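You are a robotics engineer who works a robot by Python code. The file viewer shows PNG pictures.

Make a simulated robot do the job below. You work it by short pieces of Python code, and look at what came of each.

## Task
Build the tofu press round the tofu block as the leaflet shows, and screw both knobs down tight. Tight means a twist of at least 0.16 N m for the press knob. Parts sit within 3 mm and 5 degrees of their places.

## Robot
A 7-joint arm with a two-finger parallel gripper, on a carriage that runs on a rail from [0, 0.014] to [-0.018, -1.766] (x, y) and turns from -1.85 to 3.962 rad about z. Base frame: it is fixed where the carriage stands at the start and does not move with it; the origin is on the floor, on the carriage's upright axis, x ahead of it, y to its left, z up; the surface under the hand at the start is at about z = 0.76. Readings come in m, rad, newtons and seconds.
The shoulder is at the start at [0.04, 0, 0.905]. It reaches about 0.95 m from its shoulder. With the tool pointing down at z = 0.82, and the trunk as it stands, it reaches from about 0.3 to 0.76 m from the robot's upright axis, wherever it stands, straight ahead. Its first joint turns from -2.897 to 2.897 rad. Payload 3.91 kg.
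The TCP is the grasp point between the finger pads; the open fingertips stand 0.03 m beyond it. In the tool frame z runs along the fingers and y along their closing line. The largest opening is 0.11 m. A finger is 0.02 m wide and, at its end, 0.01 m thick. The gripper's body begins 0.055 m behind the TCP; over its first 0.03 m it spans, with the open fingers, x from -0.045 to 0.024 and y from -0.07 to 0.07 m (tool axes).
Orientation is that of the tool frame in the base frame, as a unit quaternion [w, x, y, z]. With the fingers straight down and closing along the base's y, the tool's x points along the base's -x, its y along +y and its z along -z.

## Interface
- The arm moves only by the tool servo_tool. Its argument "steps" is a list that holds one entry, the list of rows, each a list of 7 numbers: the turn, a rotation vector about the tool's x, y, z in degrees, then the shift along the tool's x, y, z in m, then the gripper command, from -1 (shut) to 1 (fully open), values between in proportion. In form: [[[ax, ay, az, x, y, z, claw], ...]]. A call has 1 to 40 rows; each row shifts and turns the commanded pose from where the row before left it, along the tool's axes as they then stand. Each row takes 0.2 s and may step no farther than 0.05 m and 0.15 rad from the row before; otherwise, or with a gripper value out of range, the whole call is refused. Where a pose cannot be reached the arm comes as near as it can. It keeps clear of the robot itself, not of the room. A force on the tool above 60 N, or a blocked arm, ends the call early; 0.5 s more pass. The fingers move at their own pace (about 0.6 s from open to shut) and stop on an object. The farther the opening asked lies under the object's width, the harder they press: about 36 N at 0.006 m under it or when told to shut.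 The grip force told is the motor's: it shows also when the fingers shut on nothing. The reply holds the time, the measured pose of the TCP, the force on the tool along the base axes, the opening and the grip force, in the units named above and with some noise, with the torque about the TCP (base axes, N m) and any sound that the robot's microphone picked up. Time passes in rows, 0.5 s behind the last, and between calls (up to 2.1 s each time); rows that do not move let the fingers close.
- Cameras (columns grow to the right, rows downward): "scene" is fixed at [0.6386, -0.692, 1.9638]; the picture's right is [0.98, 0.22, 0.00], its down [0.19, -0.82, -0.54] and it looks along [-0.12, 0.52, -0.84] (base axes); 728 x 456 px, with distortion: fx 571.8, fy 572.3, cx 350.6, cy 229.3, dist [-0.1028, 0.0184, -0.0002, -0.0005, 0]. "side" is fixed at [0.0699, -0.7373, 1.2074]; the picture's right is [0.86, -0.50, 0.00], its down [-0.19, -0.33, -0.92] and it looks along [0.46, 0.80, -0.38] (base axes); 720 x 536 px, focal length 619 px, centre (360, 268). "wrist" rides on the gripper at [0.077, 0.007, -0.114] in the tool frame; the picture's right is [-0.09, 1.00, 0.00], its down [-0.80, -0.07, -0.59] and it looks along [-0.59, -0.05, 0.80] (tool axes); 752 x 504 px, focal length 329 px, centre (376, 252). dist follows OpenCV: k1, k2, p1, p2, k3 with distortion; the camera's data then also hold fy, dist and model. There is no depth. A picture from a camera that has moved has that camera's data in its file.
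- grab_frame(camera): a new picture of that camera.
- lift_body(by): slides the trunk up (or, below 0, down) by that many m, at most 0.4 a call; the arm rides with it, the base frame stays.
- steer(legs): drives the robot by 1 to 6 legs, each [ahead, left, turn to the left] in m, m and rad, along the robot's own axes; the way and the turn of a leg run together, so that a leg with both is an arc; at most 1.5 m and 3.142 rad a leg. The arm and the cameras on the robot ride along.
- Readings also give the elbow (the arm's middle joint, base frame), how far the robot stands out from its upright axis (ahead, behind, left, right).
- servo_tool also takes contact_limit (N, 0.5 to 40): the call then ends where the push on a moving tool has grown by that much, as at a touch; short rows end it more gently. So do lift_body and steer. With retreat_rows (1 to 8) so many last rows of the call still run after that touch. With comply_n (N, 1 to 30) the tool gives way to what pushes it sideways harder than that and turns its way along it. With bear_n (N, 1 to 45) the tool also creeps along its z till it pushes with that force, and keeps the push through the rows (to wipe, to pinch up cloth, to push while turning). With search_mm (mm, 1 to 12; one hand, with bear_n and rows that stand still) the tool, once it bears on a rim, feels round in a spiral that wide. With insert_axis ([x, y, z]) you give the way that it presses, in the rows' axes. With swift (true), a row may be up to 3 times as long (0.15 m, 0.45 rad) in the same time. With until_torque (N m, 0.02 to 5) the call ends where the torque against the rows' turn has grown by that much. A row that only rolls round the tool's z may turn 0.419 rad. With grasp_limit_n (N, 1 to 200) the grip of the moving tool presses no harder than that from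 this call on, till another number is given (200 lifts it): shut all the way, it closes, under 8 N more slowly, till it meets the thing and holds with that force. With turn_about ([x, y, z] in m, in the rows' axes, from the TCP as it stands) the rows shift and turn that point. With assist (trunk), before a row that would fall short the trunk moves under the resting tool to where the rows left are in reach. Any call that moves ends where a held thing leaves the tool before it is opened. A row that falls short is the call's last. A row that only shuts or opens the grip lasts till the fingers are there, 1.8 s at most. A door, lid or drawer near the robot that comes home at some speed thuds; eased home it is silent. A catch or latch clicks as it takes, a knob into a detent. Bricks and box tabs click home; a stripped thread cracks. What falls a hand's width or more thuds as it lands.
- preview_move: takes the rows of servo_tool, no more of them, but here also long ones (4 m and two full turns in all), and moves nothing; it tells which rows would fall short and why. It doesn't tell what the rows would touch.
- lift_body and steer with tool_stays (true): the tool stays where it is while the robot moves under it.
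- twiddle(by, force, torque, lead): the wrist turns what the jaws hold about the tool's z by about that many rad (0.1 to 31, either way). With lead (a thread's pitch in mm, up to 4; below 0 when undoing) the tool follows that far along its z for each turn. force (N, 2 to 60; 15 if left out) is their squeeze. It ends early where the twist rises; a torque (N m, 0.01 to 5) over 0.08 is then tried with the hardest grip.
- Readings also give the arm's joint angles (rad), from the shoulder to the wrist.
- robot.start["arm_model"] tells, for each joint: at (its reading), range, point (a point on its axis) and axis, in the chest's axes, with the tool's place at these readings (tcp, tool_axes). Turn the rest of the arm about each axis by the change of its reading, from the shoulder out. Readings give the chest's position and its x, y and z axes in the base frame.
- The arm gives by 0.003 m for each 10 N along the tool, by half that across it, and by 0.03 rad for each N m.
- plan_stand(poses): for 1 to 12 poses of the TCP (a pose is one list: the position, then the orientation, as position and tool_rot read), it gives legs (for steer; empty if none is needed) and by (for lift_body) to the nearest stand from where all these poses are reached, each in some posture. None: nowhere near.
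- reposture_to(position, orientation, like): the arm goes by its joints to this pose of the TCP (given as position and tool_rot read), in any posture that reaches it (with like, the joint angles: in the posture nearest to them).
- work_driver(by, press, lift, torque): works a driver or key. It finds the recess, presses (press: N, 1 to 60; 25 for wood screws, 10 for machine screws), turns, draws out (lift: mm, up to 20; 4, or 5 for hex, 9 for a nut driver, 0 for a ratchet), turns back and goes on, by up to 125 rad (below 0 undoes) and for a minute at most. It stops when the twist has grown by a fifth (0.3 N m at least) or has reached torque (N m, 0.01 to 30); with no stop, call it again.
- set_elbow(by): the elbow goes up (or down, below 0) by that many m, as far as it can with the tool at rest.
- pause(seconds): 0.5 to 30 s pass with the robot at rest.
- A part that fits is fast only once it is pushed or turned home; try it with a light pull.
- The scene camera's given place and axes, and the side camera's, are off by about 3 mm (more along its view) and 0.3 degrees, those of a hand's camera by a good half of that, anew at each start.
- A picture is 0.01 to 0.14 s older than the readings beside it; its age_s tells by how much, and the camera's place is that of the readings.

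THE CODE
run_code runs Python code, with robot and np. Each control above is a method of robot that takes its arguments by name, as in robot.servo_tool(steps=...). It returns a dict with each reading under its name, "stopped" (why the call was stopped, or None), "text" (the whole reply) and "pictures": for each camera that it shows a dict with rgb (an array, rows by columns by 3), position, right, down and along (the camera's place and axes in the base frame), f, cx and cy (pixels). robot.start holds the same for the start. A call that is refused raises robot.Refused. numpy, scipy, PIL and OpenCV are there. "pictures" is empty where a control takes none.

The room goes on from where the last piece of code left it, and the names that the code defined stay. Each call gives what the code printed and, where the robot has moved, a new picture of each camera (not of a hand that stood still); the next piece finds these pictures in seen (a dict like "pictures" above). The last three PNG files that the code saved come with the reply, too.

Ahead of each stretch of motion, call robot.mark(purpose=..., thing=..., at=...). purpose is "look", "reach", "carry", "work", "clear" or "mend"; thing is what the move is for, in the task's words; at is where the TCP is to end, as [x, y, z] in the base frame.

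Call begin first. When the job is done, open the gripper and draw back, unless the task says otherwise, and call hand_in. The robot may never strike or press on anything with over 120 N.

Request:
begin()

```text
The code runs in /workdir/runs/start0.
clock: 0.0
position: [0.4374, -0.181, 1.0107]
tool_rot: [0.0, 0.0, 1.0, 0.001]
contact_force: [-0.5, 0.6, 0.1]
ft_torque: [0.01, 0.03, 0.0]
gripper_width: 0.1102
grasp_force: 0.0
joint angles: [0.717, 0.117, 0.319, 1.742, -0.038, 1.29, -0.391]
elbow: [0.1065, -0.0437, 1.2774]
trunk travel left (down, up): [-0.35, 0.24]
robot x, y, heading: [0.0009, -0.0009, 0.003]
stands out: [0.488, 0.209, 0.243, 1.977]
chest position: [-0.0, 0.0008, 0.9053]
chest axes: [[1.0, 0.0, 0.0], [0.0, 1.0, 0.0], [0.0, 0.0, 1.0]]
at 0 s; pictures: scene, wrist, side
```

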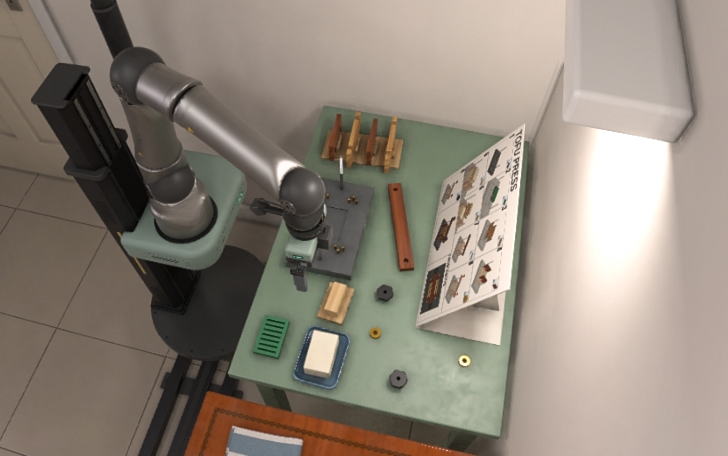

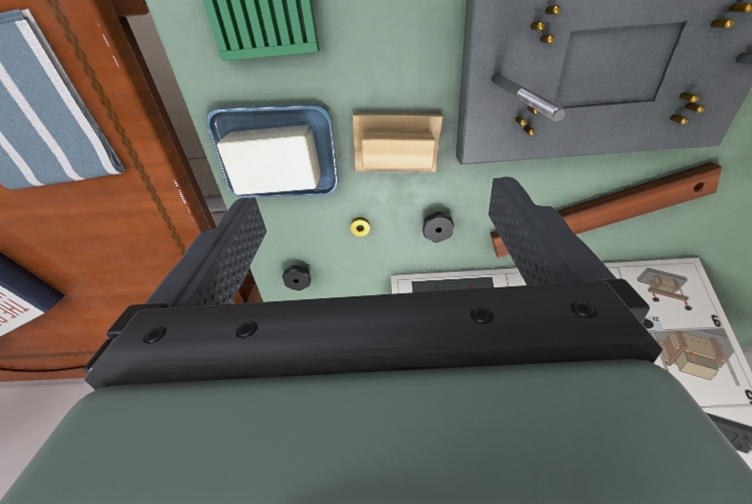

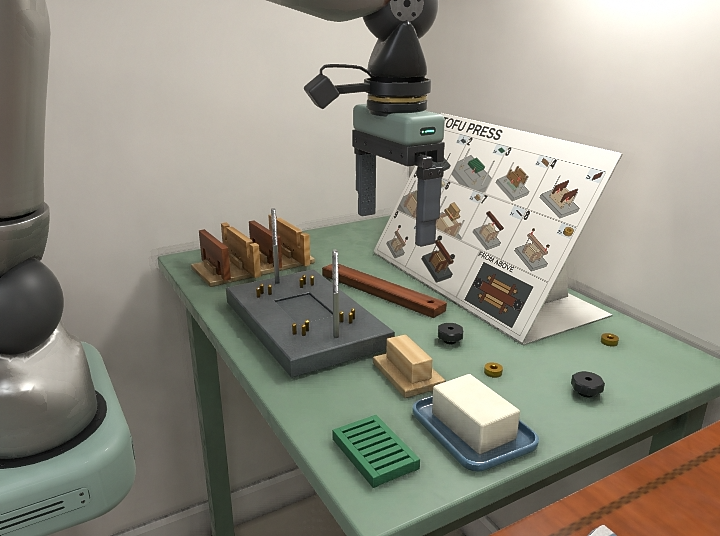

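```python
import cv2, json
from PIL import Image
print(robot.start.keys())
print({k:v for k,v in robot.start.items() if k not in('pictures',)})
P=robot.start['pictures']
for k,v in P.items():
    print(k,{a:b for a,b in v.items() if a!='rgb'})
def crop(p,box,s,name):
    im=p['rgb'] if isinstance(p,dict) else p
    x0,y0,x1,y1=box
    c=cv2.resize(np.ascontiguousarray(im[y0:y1,x0:x1]),None,fx=s,fy=s,interpolation=cv2.INTER_CUBIC)
    Image.fromarray(c).save(name)
crop(P['side'],(370,100,640,350),4,'a.png')
crop(P['scene'],(400,110,540,350),5,'b.png')
crop(P['side'],(170,190,470,400),4,'c.png')
```

```text
dict_keys(['stopped', 'text', 'clock', 'position', 'tool_rot', 'contact_force', 'ft_torque', 'gripper_width', 'grasp_force', 'joint angles', 'elbow', 'trunk travel left (down, up)', 'robot x, y, heading', 'stands out', 'chest position', 'chest axes', 'pictures', 'arm_model'])
{'stopped': None, 'text': 'clock: 0.0\nposition: [0.4374, -0.181, 1.0107]\ntool_rot: [0.0, 0.0, 1.0, 0.001]\ncontact_force: [-0.5, 0.6, 0.1]\nft_torque: [0.01, 0.03, 0.0]\ngripper_width: 0.1102\ngrasp_force: 0.0\njoint angles: [0.717, 0.117, 0.319, 1.742, -0.038, 1.29, -0.391]\nelbow: [0.1065, -0.0437, 1.2774]\ntrunk travel left (down, up): [-0.35, 0.24]\nrobot x, y, heading: [0.0009, -0.0009, 0.003]\nstands out: [0.488, 0.209, 0.243, 1.977]\nchest position: [-0.0, 0.0008, 0.9053]\nchest axes: [[1.0, 0.0, 0.0], [0.0, 1.0, 0.0], [0.0, 0.0, 1.0]]', 'clock': 0.0, 'position': [0.4374, -0.181, 1.0107], 'tool_rot': [0.0, 0.0, 1.0, 0.001], 'contact_force': [-0.5, 0.6, 0.1], 'ft_torque': [0.01, 0.03, 0.0], 'gripper_width': 0.1102, 'grasp_force': 0.0, 'joint angles': [0.717, 0.117, 0.319, 1.742, -0.038, 1.29, -0.391], 'elbow': [0.1065, -0.0437, 1.2774], 'trunk travel left (down, up)': [-0.35, 0.24], 'robot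 x, y, heading': [0.0009, -0.0009, 0.003], 'stands out': [0.488, 0.209, 0.243, 1.977], 'chest position': [-0.0, 0.0008, 0.9053], 'chest axes': [[1.0, 0.0, 0.0], [0.0, 1.0, 0.0], [0.0, 0.0, 1.0]], 'arm_model': {'at': [0.71803, 0.11711, 0.31957, 1.74114, -0.0384, 1.28945, -0.39008], 'range': [[-2.86234, 2.86234], [-1.46608, 2.05949], [-2.56563, 2.56563], [0.03491, 2.56563], [-2.86234, 2.86234], [-2.00713, 2.00713], [-3.00197, 3.00197]], 'point': [[0.04, 0.0, -0.16], [0.04, 0.0, 0.0], [0.05, -0.0088, 0.1132], [0.1081, -0.0437, 0.3732], [0.2196, -0.0911, 0.3775], [0.4371, -0.1805, 0.3095], [0.4371, -0.1805, 0.2395]], 'axis': [[0.0, 0.0, -1.0], [0.658, 0.7531, 0.0], [0.088, -0.0769, 0.9931], [0.3897, 0.9202, 0.0367], [0.8885, -0.3652, -0.2777], [0.3801, 0.9249, -0.0002], [-0.0002, -0.0002, -1.0]], 'slides': [False, False, False, False, False, False, False], 'tcp': [0.4371, -0.1806, 0.1045], 'tool_axes': [[-1.0, -0.0002, 0.0002], [-0.0002, 1.0, -0.0002], [-0.0002, -0.0002, -1.0]]}}
scene {'position': array([ 0.6386, -0.692 ,  1.9638]), 'right': array([0.9751, 0.2218, 0.    ]), 'down': array([ 0.187 , -0.8223, -0.5374]), 'along': array([-0.1192,  0.524 , -0.8433]), 'f': 571.8, 'cx': 350.6, 'cy': 229.3, 'fy': 572.3, 'dist': array([-0.1028,  0.0184, -0.0002, -0.0005,  0.    ]), 'model': 'radial', 'age_s': 0.097}
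wrist {'position': array([ 0.3606, -0.1742,  1.1254]), 'right': array([ 0.0881,  0.9961, -0.0013]), 'down': array([ 0.8004, -0.0701,  0.5953]), 'along': array([ 0.5929, -0.0534, -0.8035]), 'f': 328.6, 'cx': 376.0, 'cy': 252.0, 'age_s': 0.095}
side {'position': array([ 0.0699, -0.7373,  1.2074]), 'right': array([ 0.8646, -0.5024,  0.    ]), 'down': array([-0.1926, -0.3315, -0.9236]), 'along': array([ 0.464 ,  0.7986, -0.3834]), 'f': 619.3, 'cx': 360.0, 'cy': 268.0, 'age_s': 0.11}
at 0 s; pictures: a.png, b.png, c.png
```

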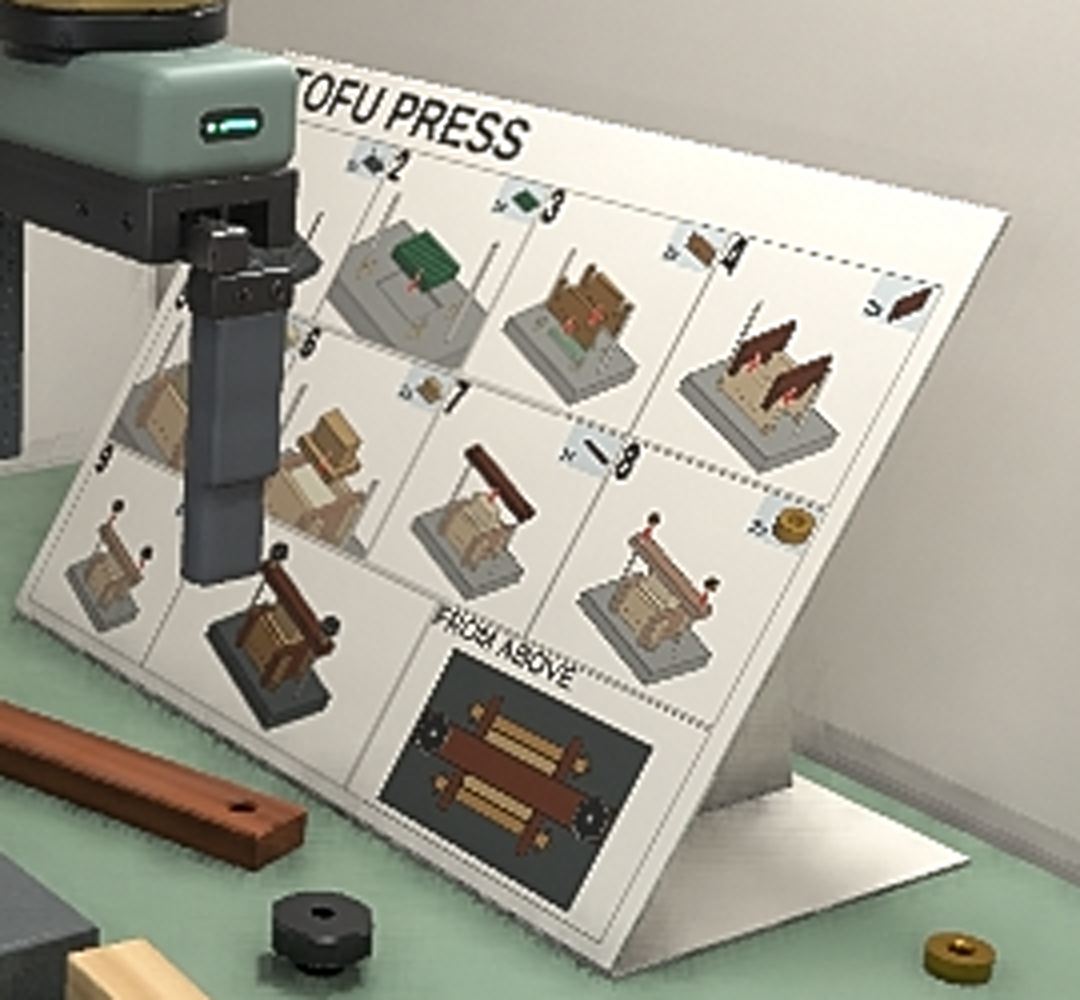

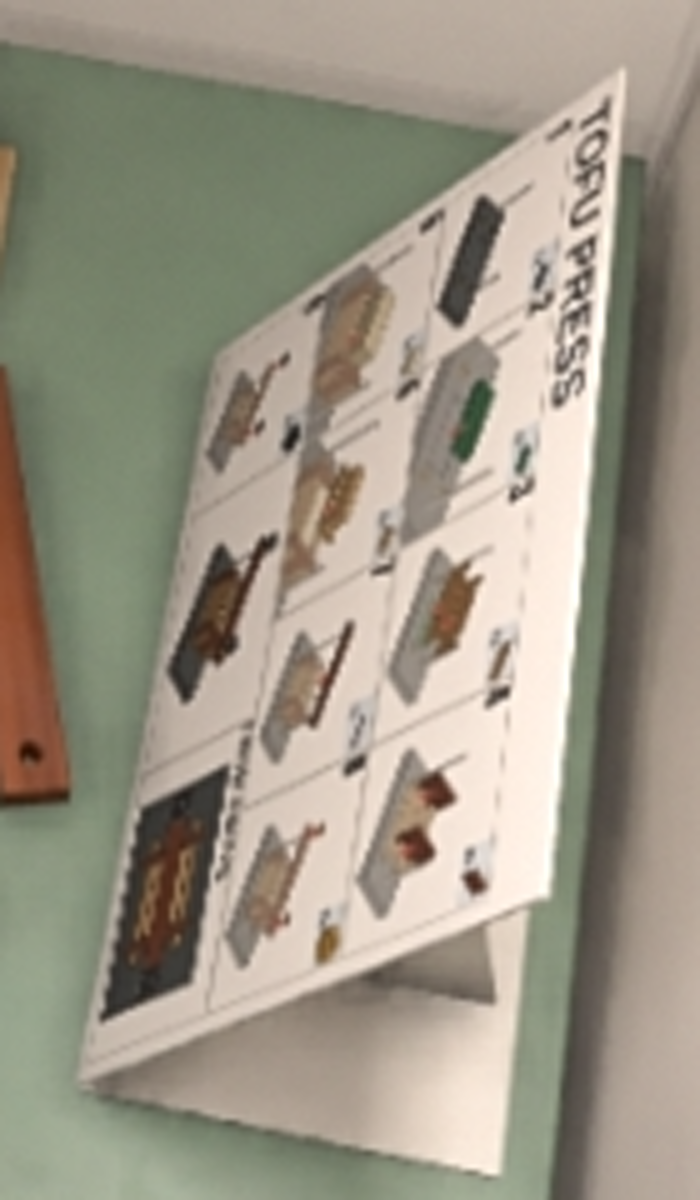

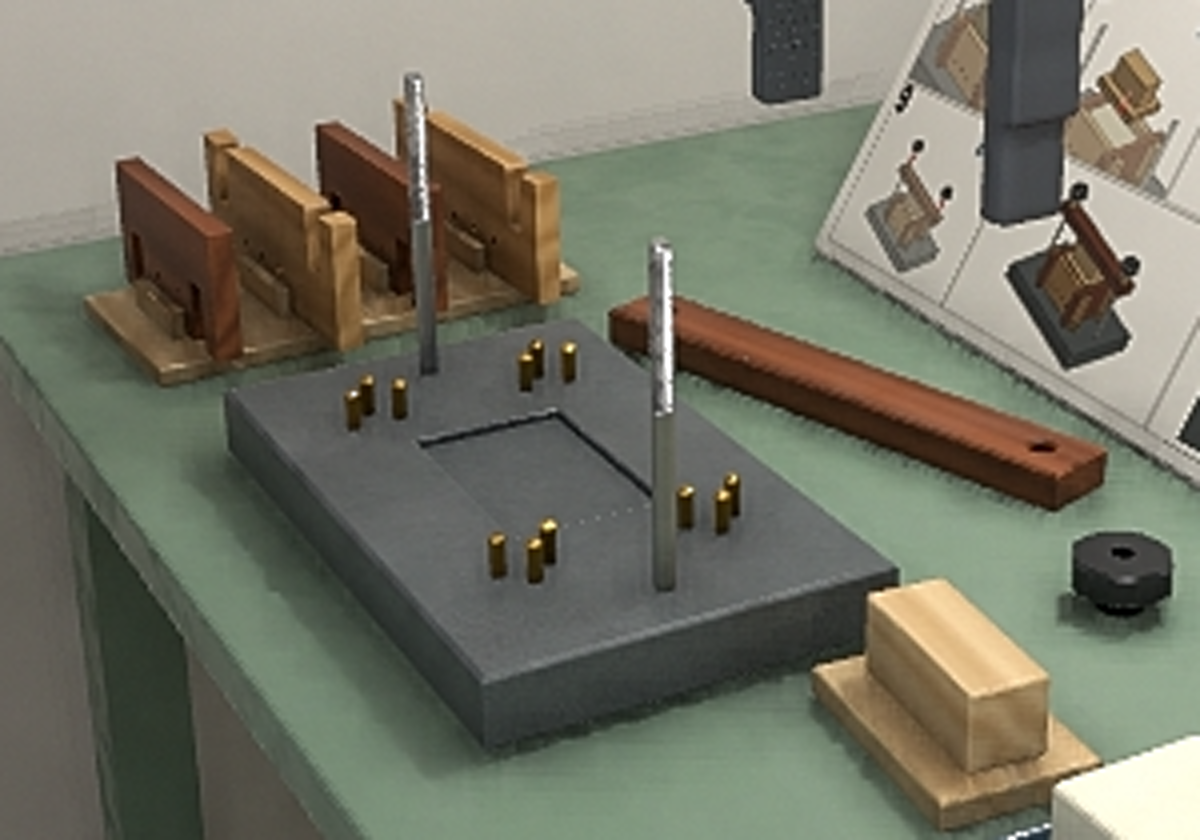

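```python
def avg(cam,n=8):
    ps=[robot.grab_frame(camera=cam) for _ in range(n)]
    ps=[(p['pictures'][cam] if 'pictures' in p else p) for p in ps]
    p=dict(ps[-1]); p['rgb']=np.mean([q['rgb'].astype(np.float32) for q in ps],0).round().astype(np.uint8)
    return p
S0=avg('side');C0=avg('scene');W0=avg('wrist')
def rect(p,src,size,name):
    w,h=size
    H=cv2.getPerspectiveTransform(np.float32(src),np.float32([[0,0],[w,0],[w,h],[0,h]]))
    im=cv2.warpPerspective(p['rgb'],H,size,flags=cv2.INTER_CUBIC)
    Image.fromarray(im).save(name)
rect(S0,[(436,112),(622,153),(523,343),(374,252)],(1400,1100),'a.png')
rect(C0,[(525,124),(510,289),(416,326),(443,181)],(1400,1100),'b.png')
crop(W0,(0,0,752,330),2,'c.png')
```

```text
at 0 s; pictures: a.png, b.png, c.png
```

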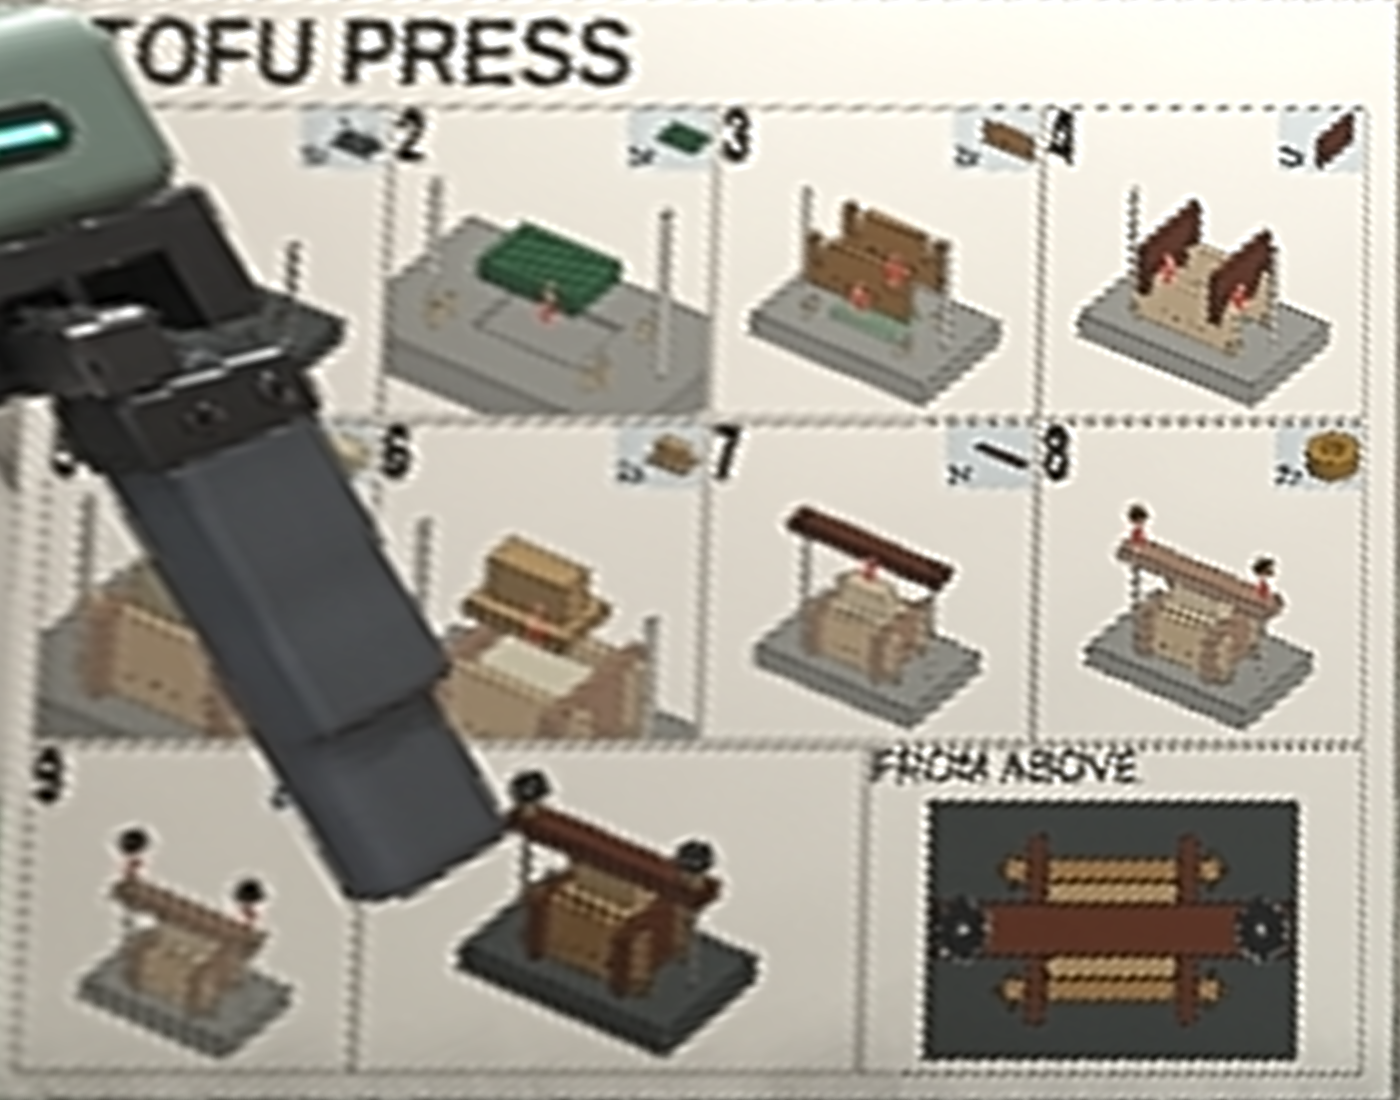

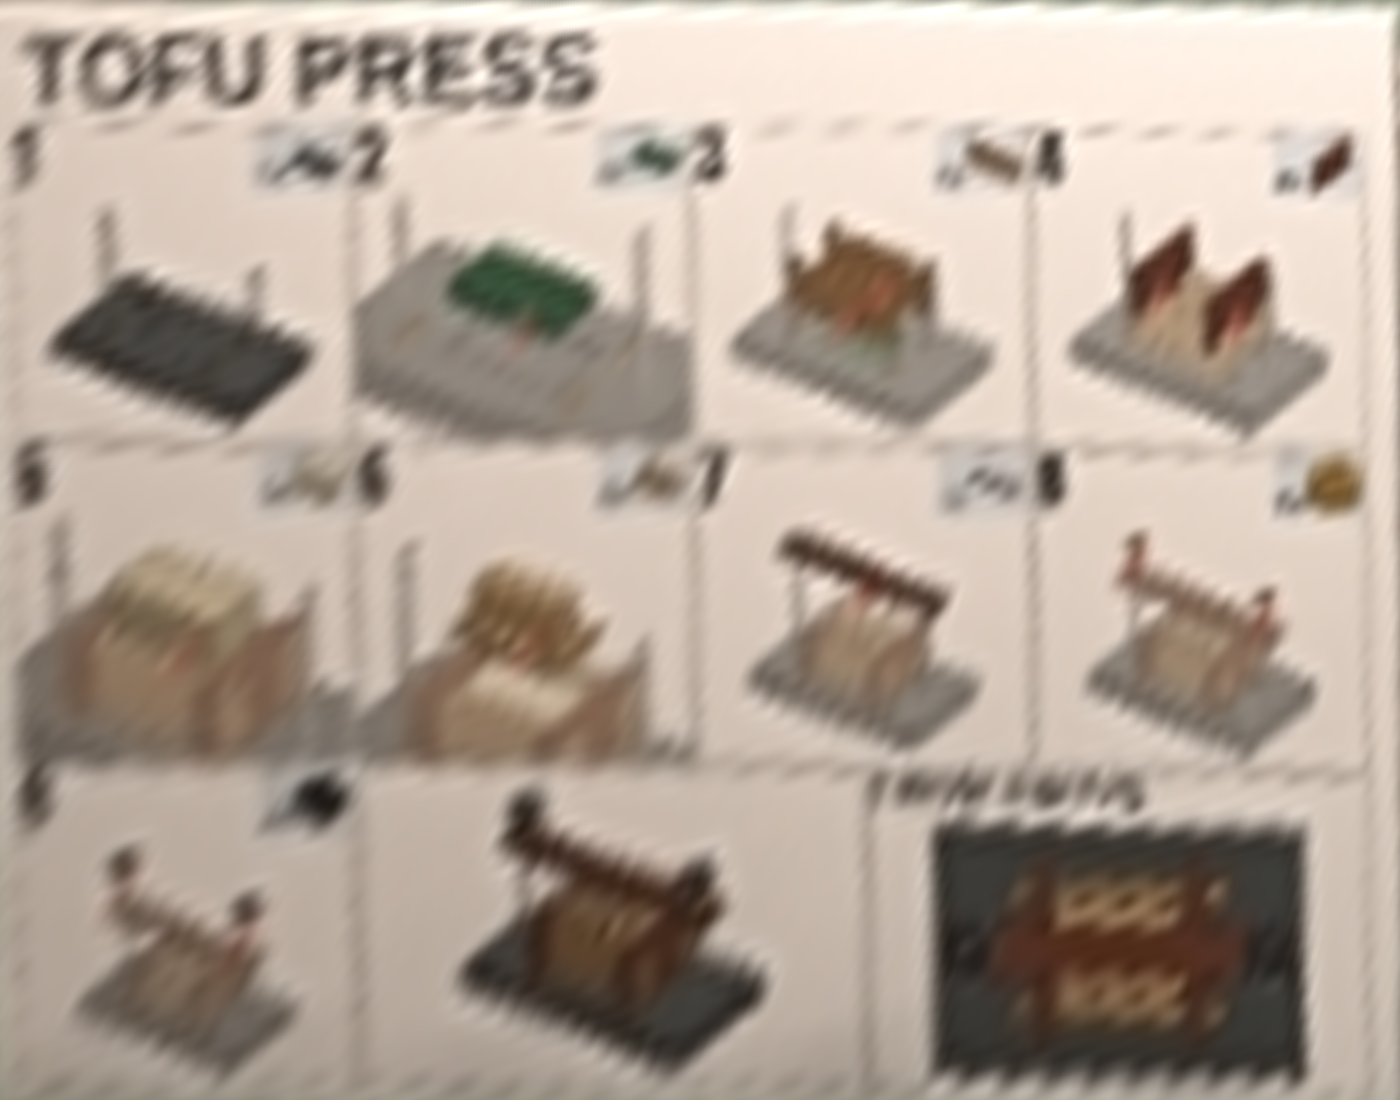

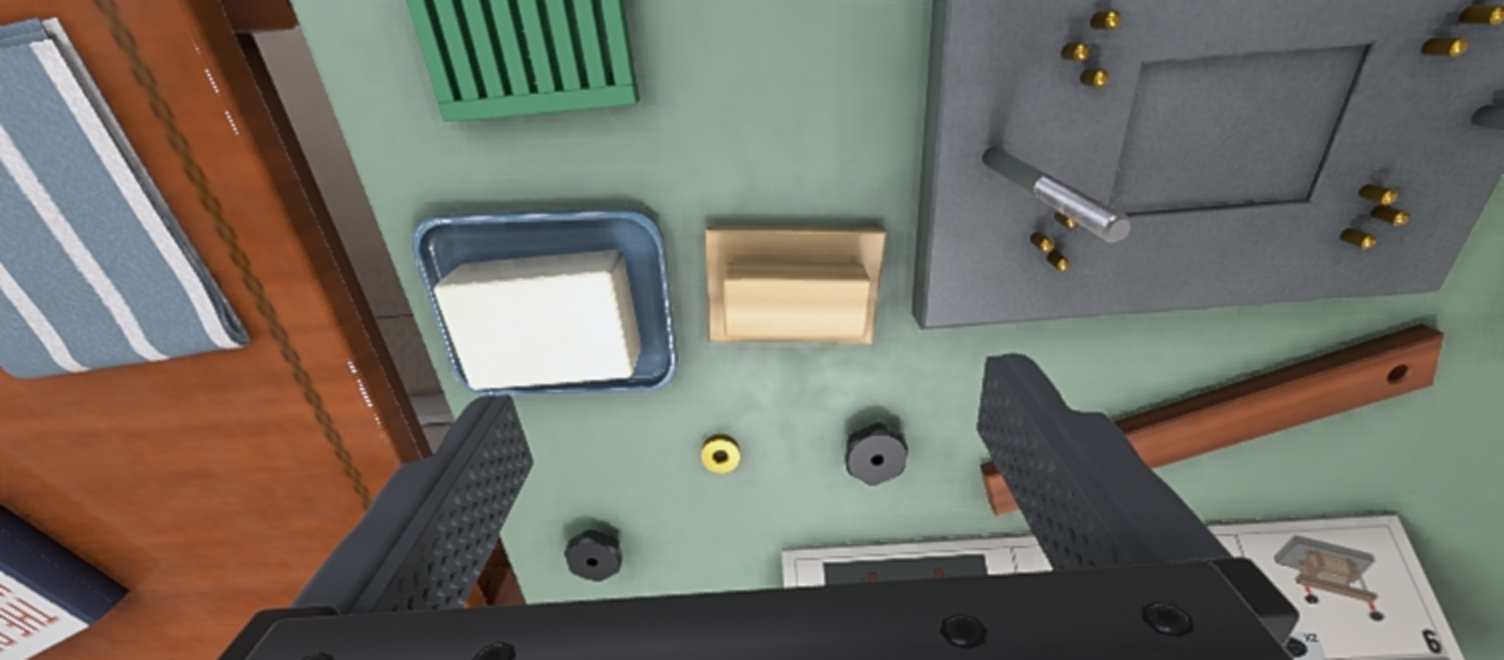

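```python
from scipy.spatial.transform import Rotation as Rot
from scipy.optimize import least_squares
def camR(p): return np.array([p['right'],p['down'],p['along']],float)
def proj(p,X):
    X=np.atleast_2d(np.array(X,float)); c=(X-p['position'])@camR(p).T
    x=c[:,0]/c[:,2]; y=c[:,1]/c[:,2]
    if 'dist' in p:
        k1,k2,p1,p2,k3=p['dist']; r2=x*x+y*y; s=1+k1*r2+k2*r2**2+k3*r2**3
        x,y=x*s+2*p1*x*y+p2*(r2+2*x*x), y*s+p1*(r2+2*y*y)+2*p2*x*y
    return np.c_[p['f']*x+p['cx'],p.get('fy',p['f'])*y+p['cy']]
def ray(p,uv):
    x=(uv[0]-p['cx'])/p['f']; y=(uv[1]-p['cy'])/p.get('fy',p['f'])
    if 'dist' in p:
        K=np.array([[p['f'],0,p['cx']],[0,p['fy'],p['cy']],[0,0,1]])
        x,y=cv2.undistortPoints(np.array([[uv]],float),K,np.array(p['dist'])).ravel()
    d=np.linalg.solve(camR(p),np.array([x,y,1.])); return d/np.linalg.norm(d)
def onz(p,uv,z):
    d=ray(p,uv); return p['position']+d*(z-p['position'][2])/d[2]
def tri(obs):
    A=np.zeros((3,3));b=np.zeros(3)
    for p,uv in obs:
        d=ray(p,uv);M=np.eye(3)-np.outer(d,d);A+=M;b+=M@p['position']
    X=np.linalg.solve(A,b)
    r=least_squares(lambda X:np.concatenate([proj(p,X)[0]-uv for p,uv in obs]),X)
    return r.x.round(4),r.fun.round(1)
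# pixel coordinates: continuous, pixel i covers [i,i+1)
def zoom(p,box,s,name,step=10,pts=None,lines=None,gamma=1.0):
    im=p['rgb'];x0,y0,x1,y1=box
    c=cv2.resize(np.ascontiguousarray(im[y0:y1,x0:x1]),None,fx=s,fy=s,interpolation=cv2.INTER_CUBIC)
    if gamma!=1: c=(255*(c/255.)**gamma).astype(np.uint8)
    if step:
        for x in range((x0//step+1)*step,x1,step):
            X=int((x-x0)*s);cv2.line(c,(X,0),(X,8),(255,255,0),1);cv2.putText(c,str(x),(X-12,20),0,0.38,(255,255,0),1)
        for y in range((y0//step+1)*step,y1,step):
            Y=int((y-y0)*s);cv2.line(c,(0,Y),(8,Y),(255,255,0),1);cv2.putText(c,str(y),(10,Y+4),0,0.38,(255,255,0),1)
    f=lambda uv:(int(round((uv[0]-x0)*s*16-8)),int(round((uv[1]-y0)*s*16-8)))
    if pts is not None:
        for uv in proj(p,pts): cv2.circle(c,f(uv),32,(255,0,255),-1,cv2.LINE_AA,4)
    if lines is not None:
        for a,b in lines:
            u=proj(p,[a,b]); cv2.line(c,f(u[0]),f(u[1]),(0,255,255),1,cv2.LINE_AA,4)
    Image.fromarray(c).save(name)
zoom(S0,(220,200,400,380),7,'a.png')
zoom(W0,(450,0,752,200),5,'b.png')
zoom(C0,(300,100,430,290),7,'c.png')
```

```text
at 0 s; pictures: a.png, b.png, c.png
```

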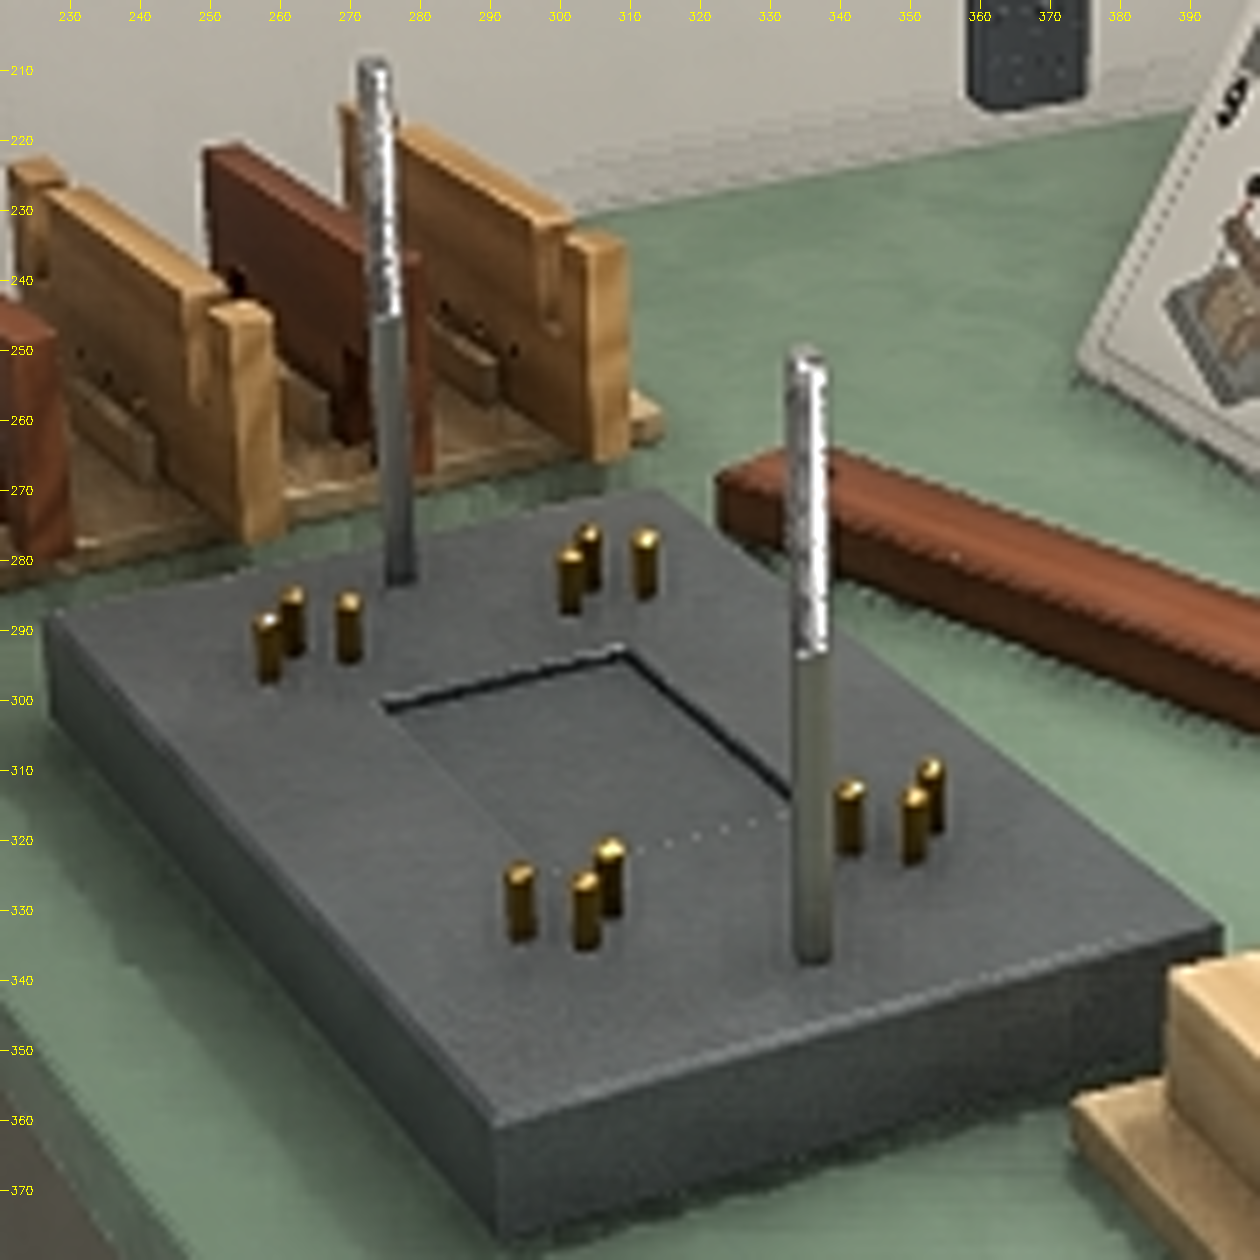

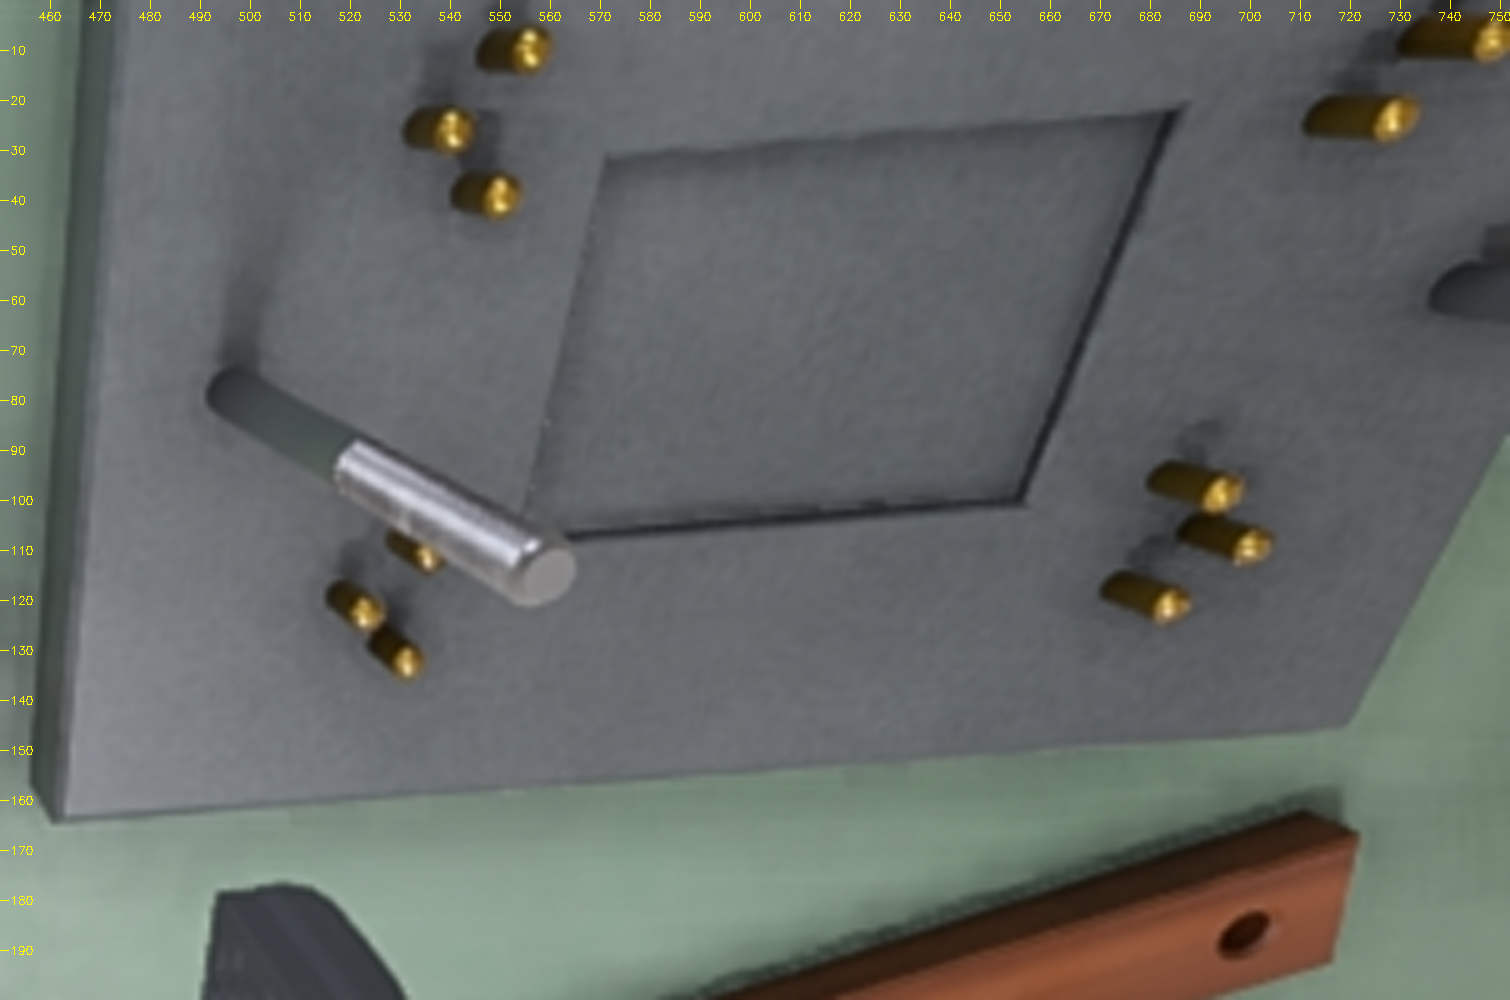

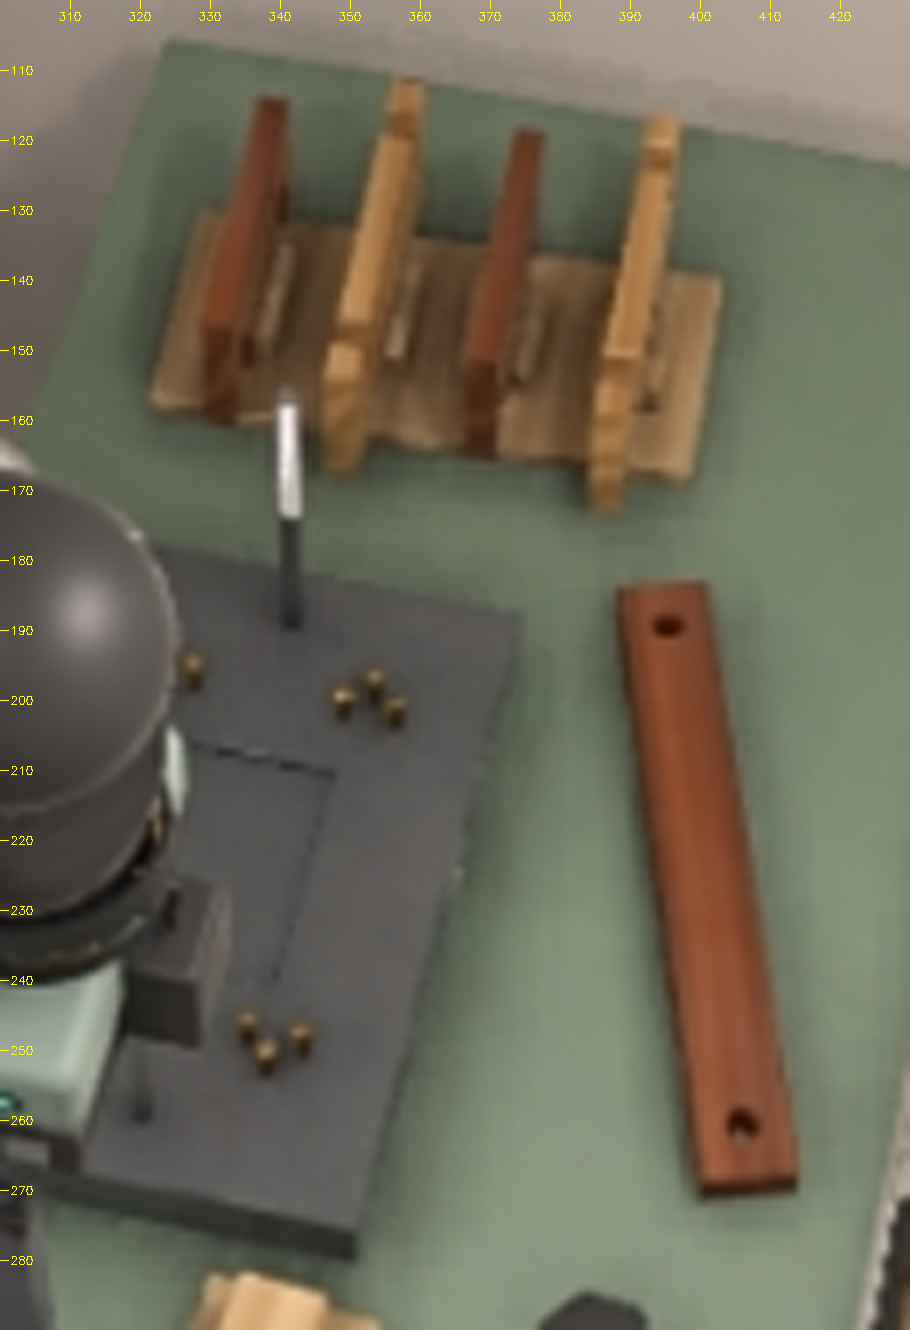

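```python
zoom(S0,(320,320,550,500),6,'a.png')
zoom(W0,(190,0,470,300),4,'b.png')
zoom(C0,(240,270,490,400),6,'c.png')
```

```text
at 0 s; pictures: a.png, b.png, c.png
```

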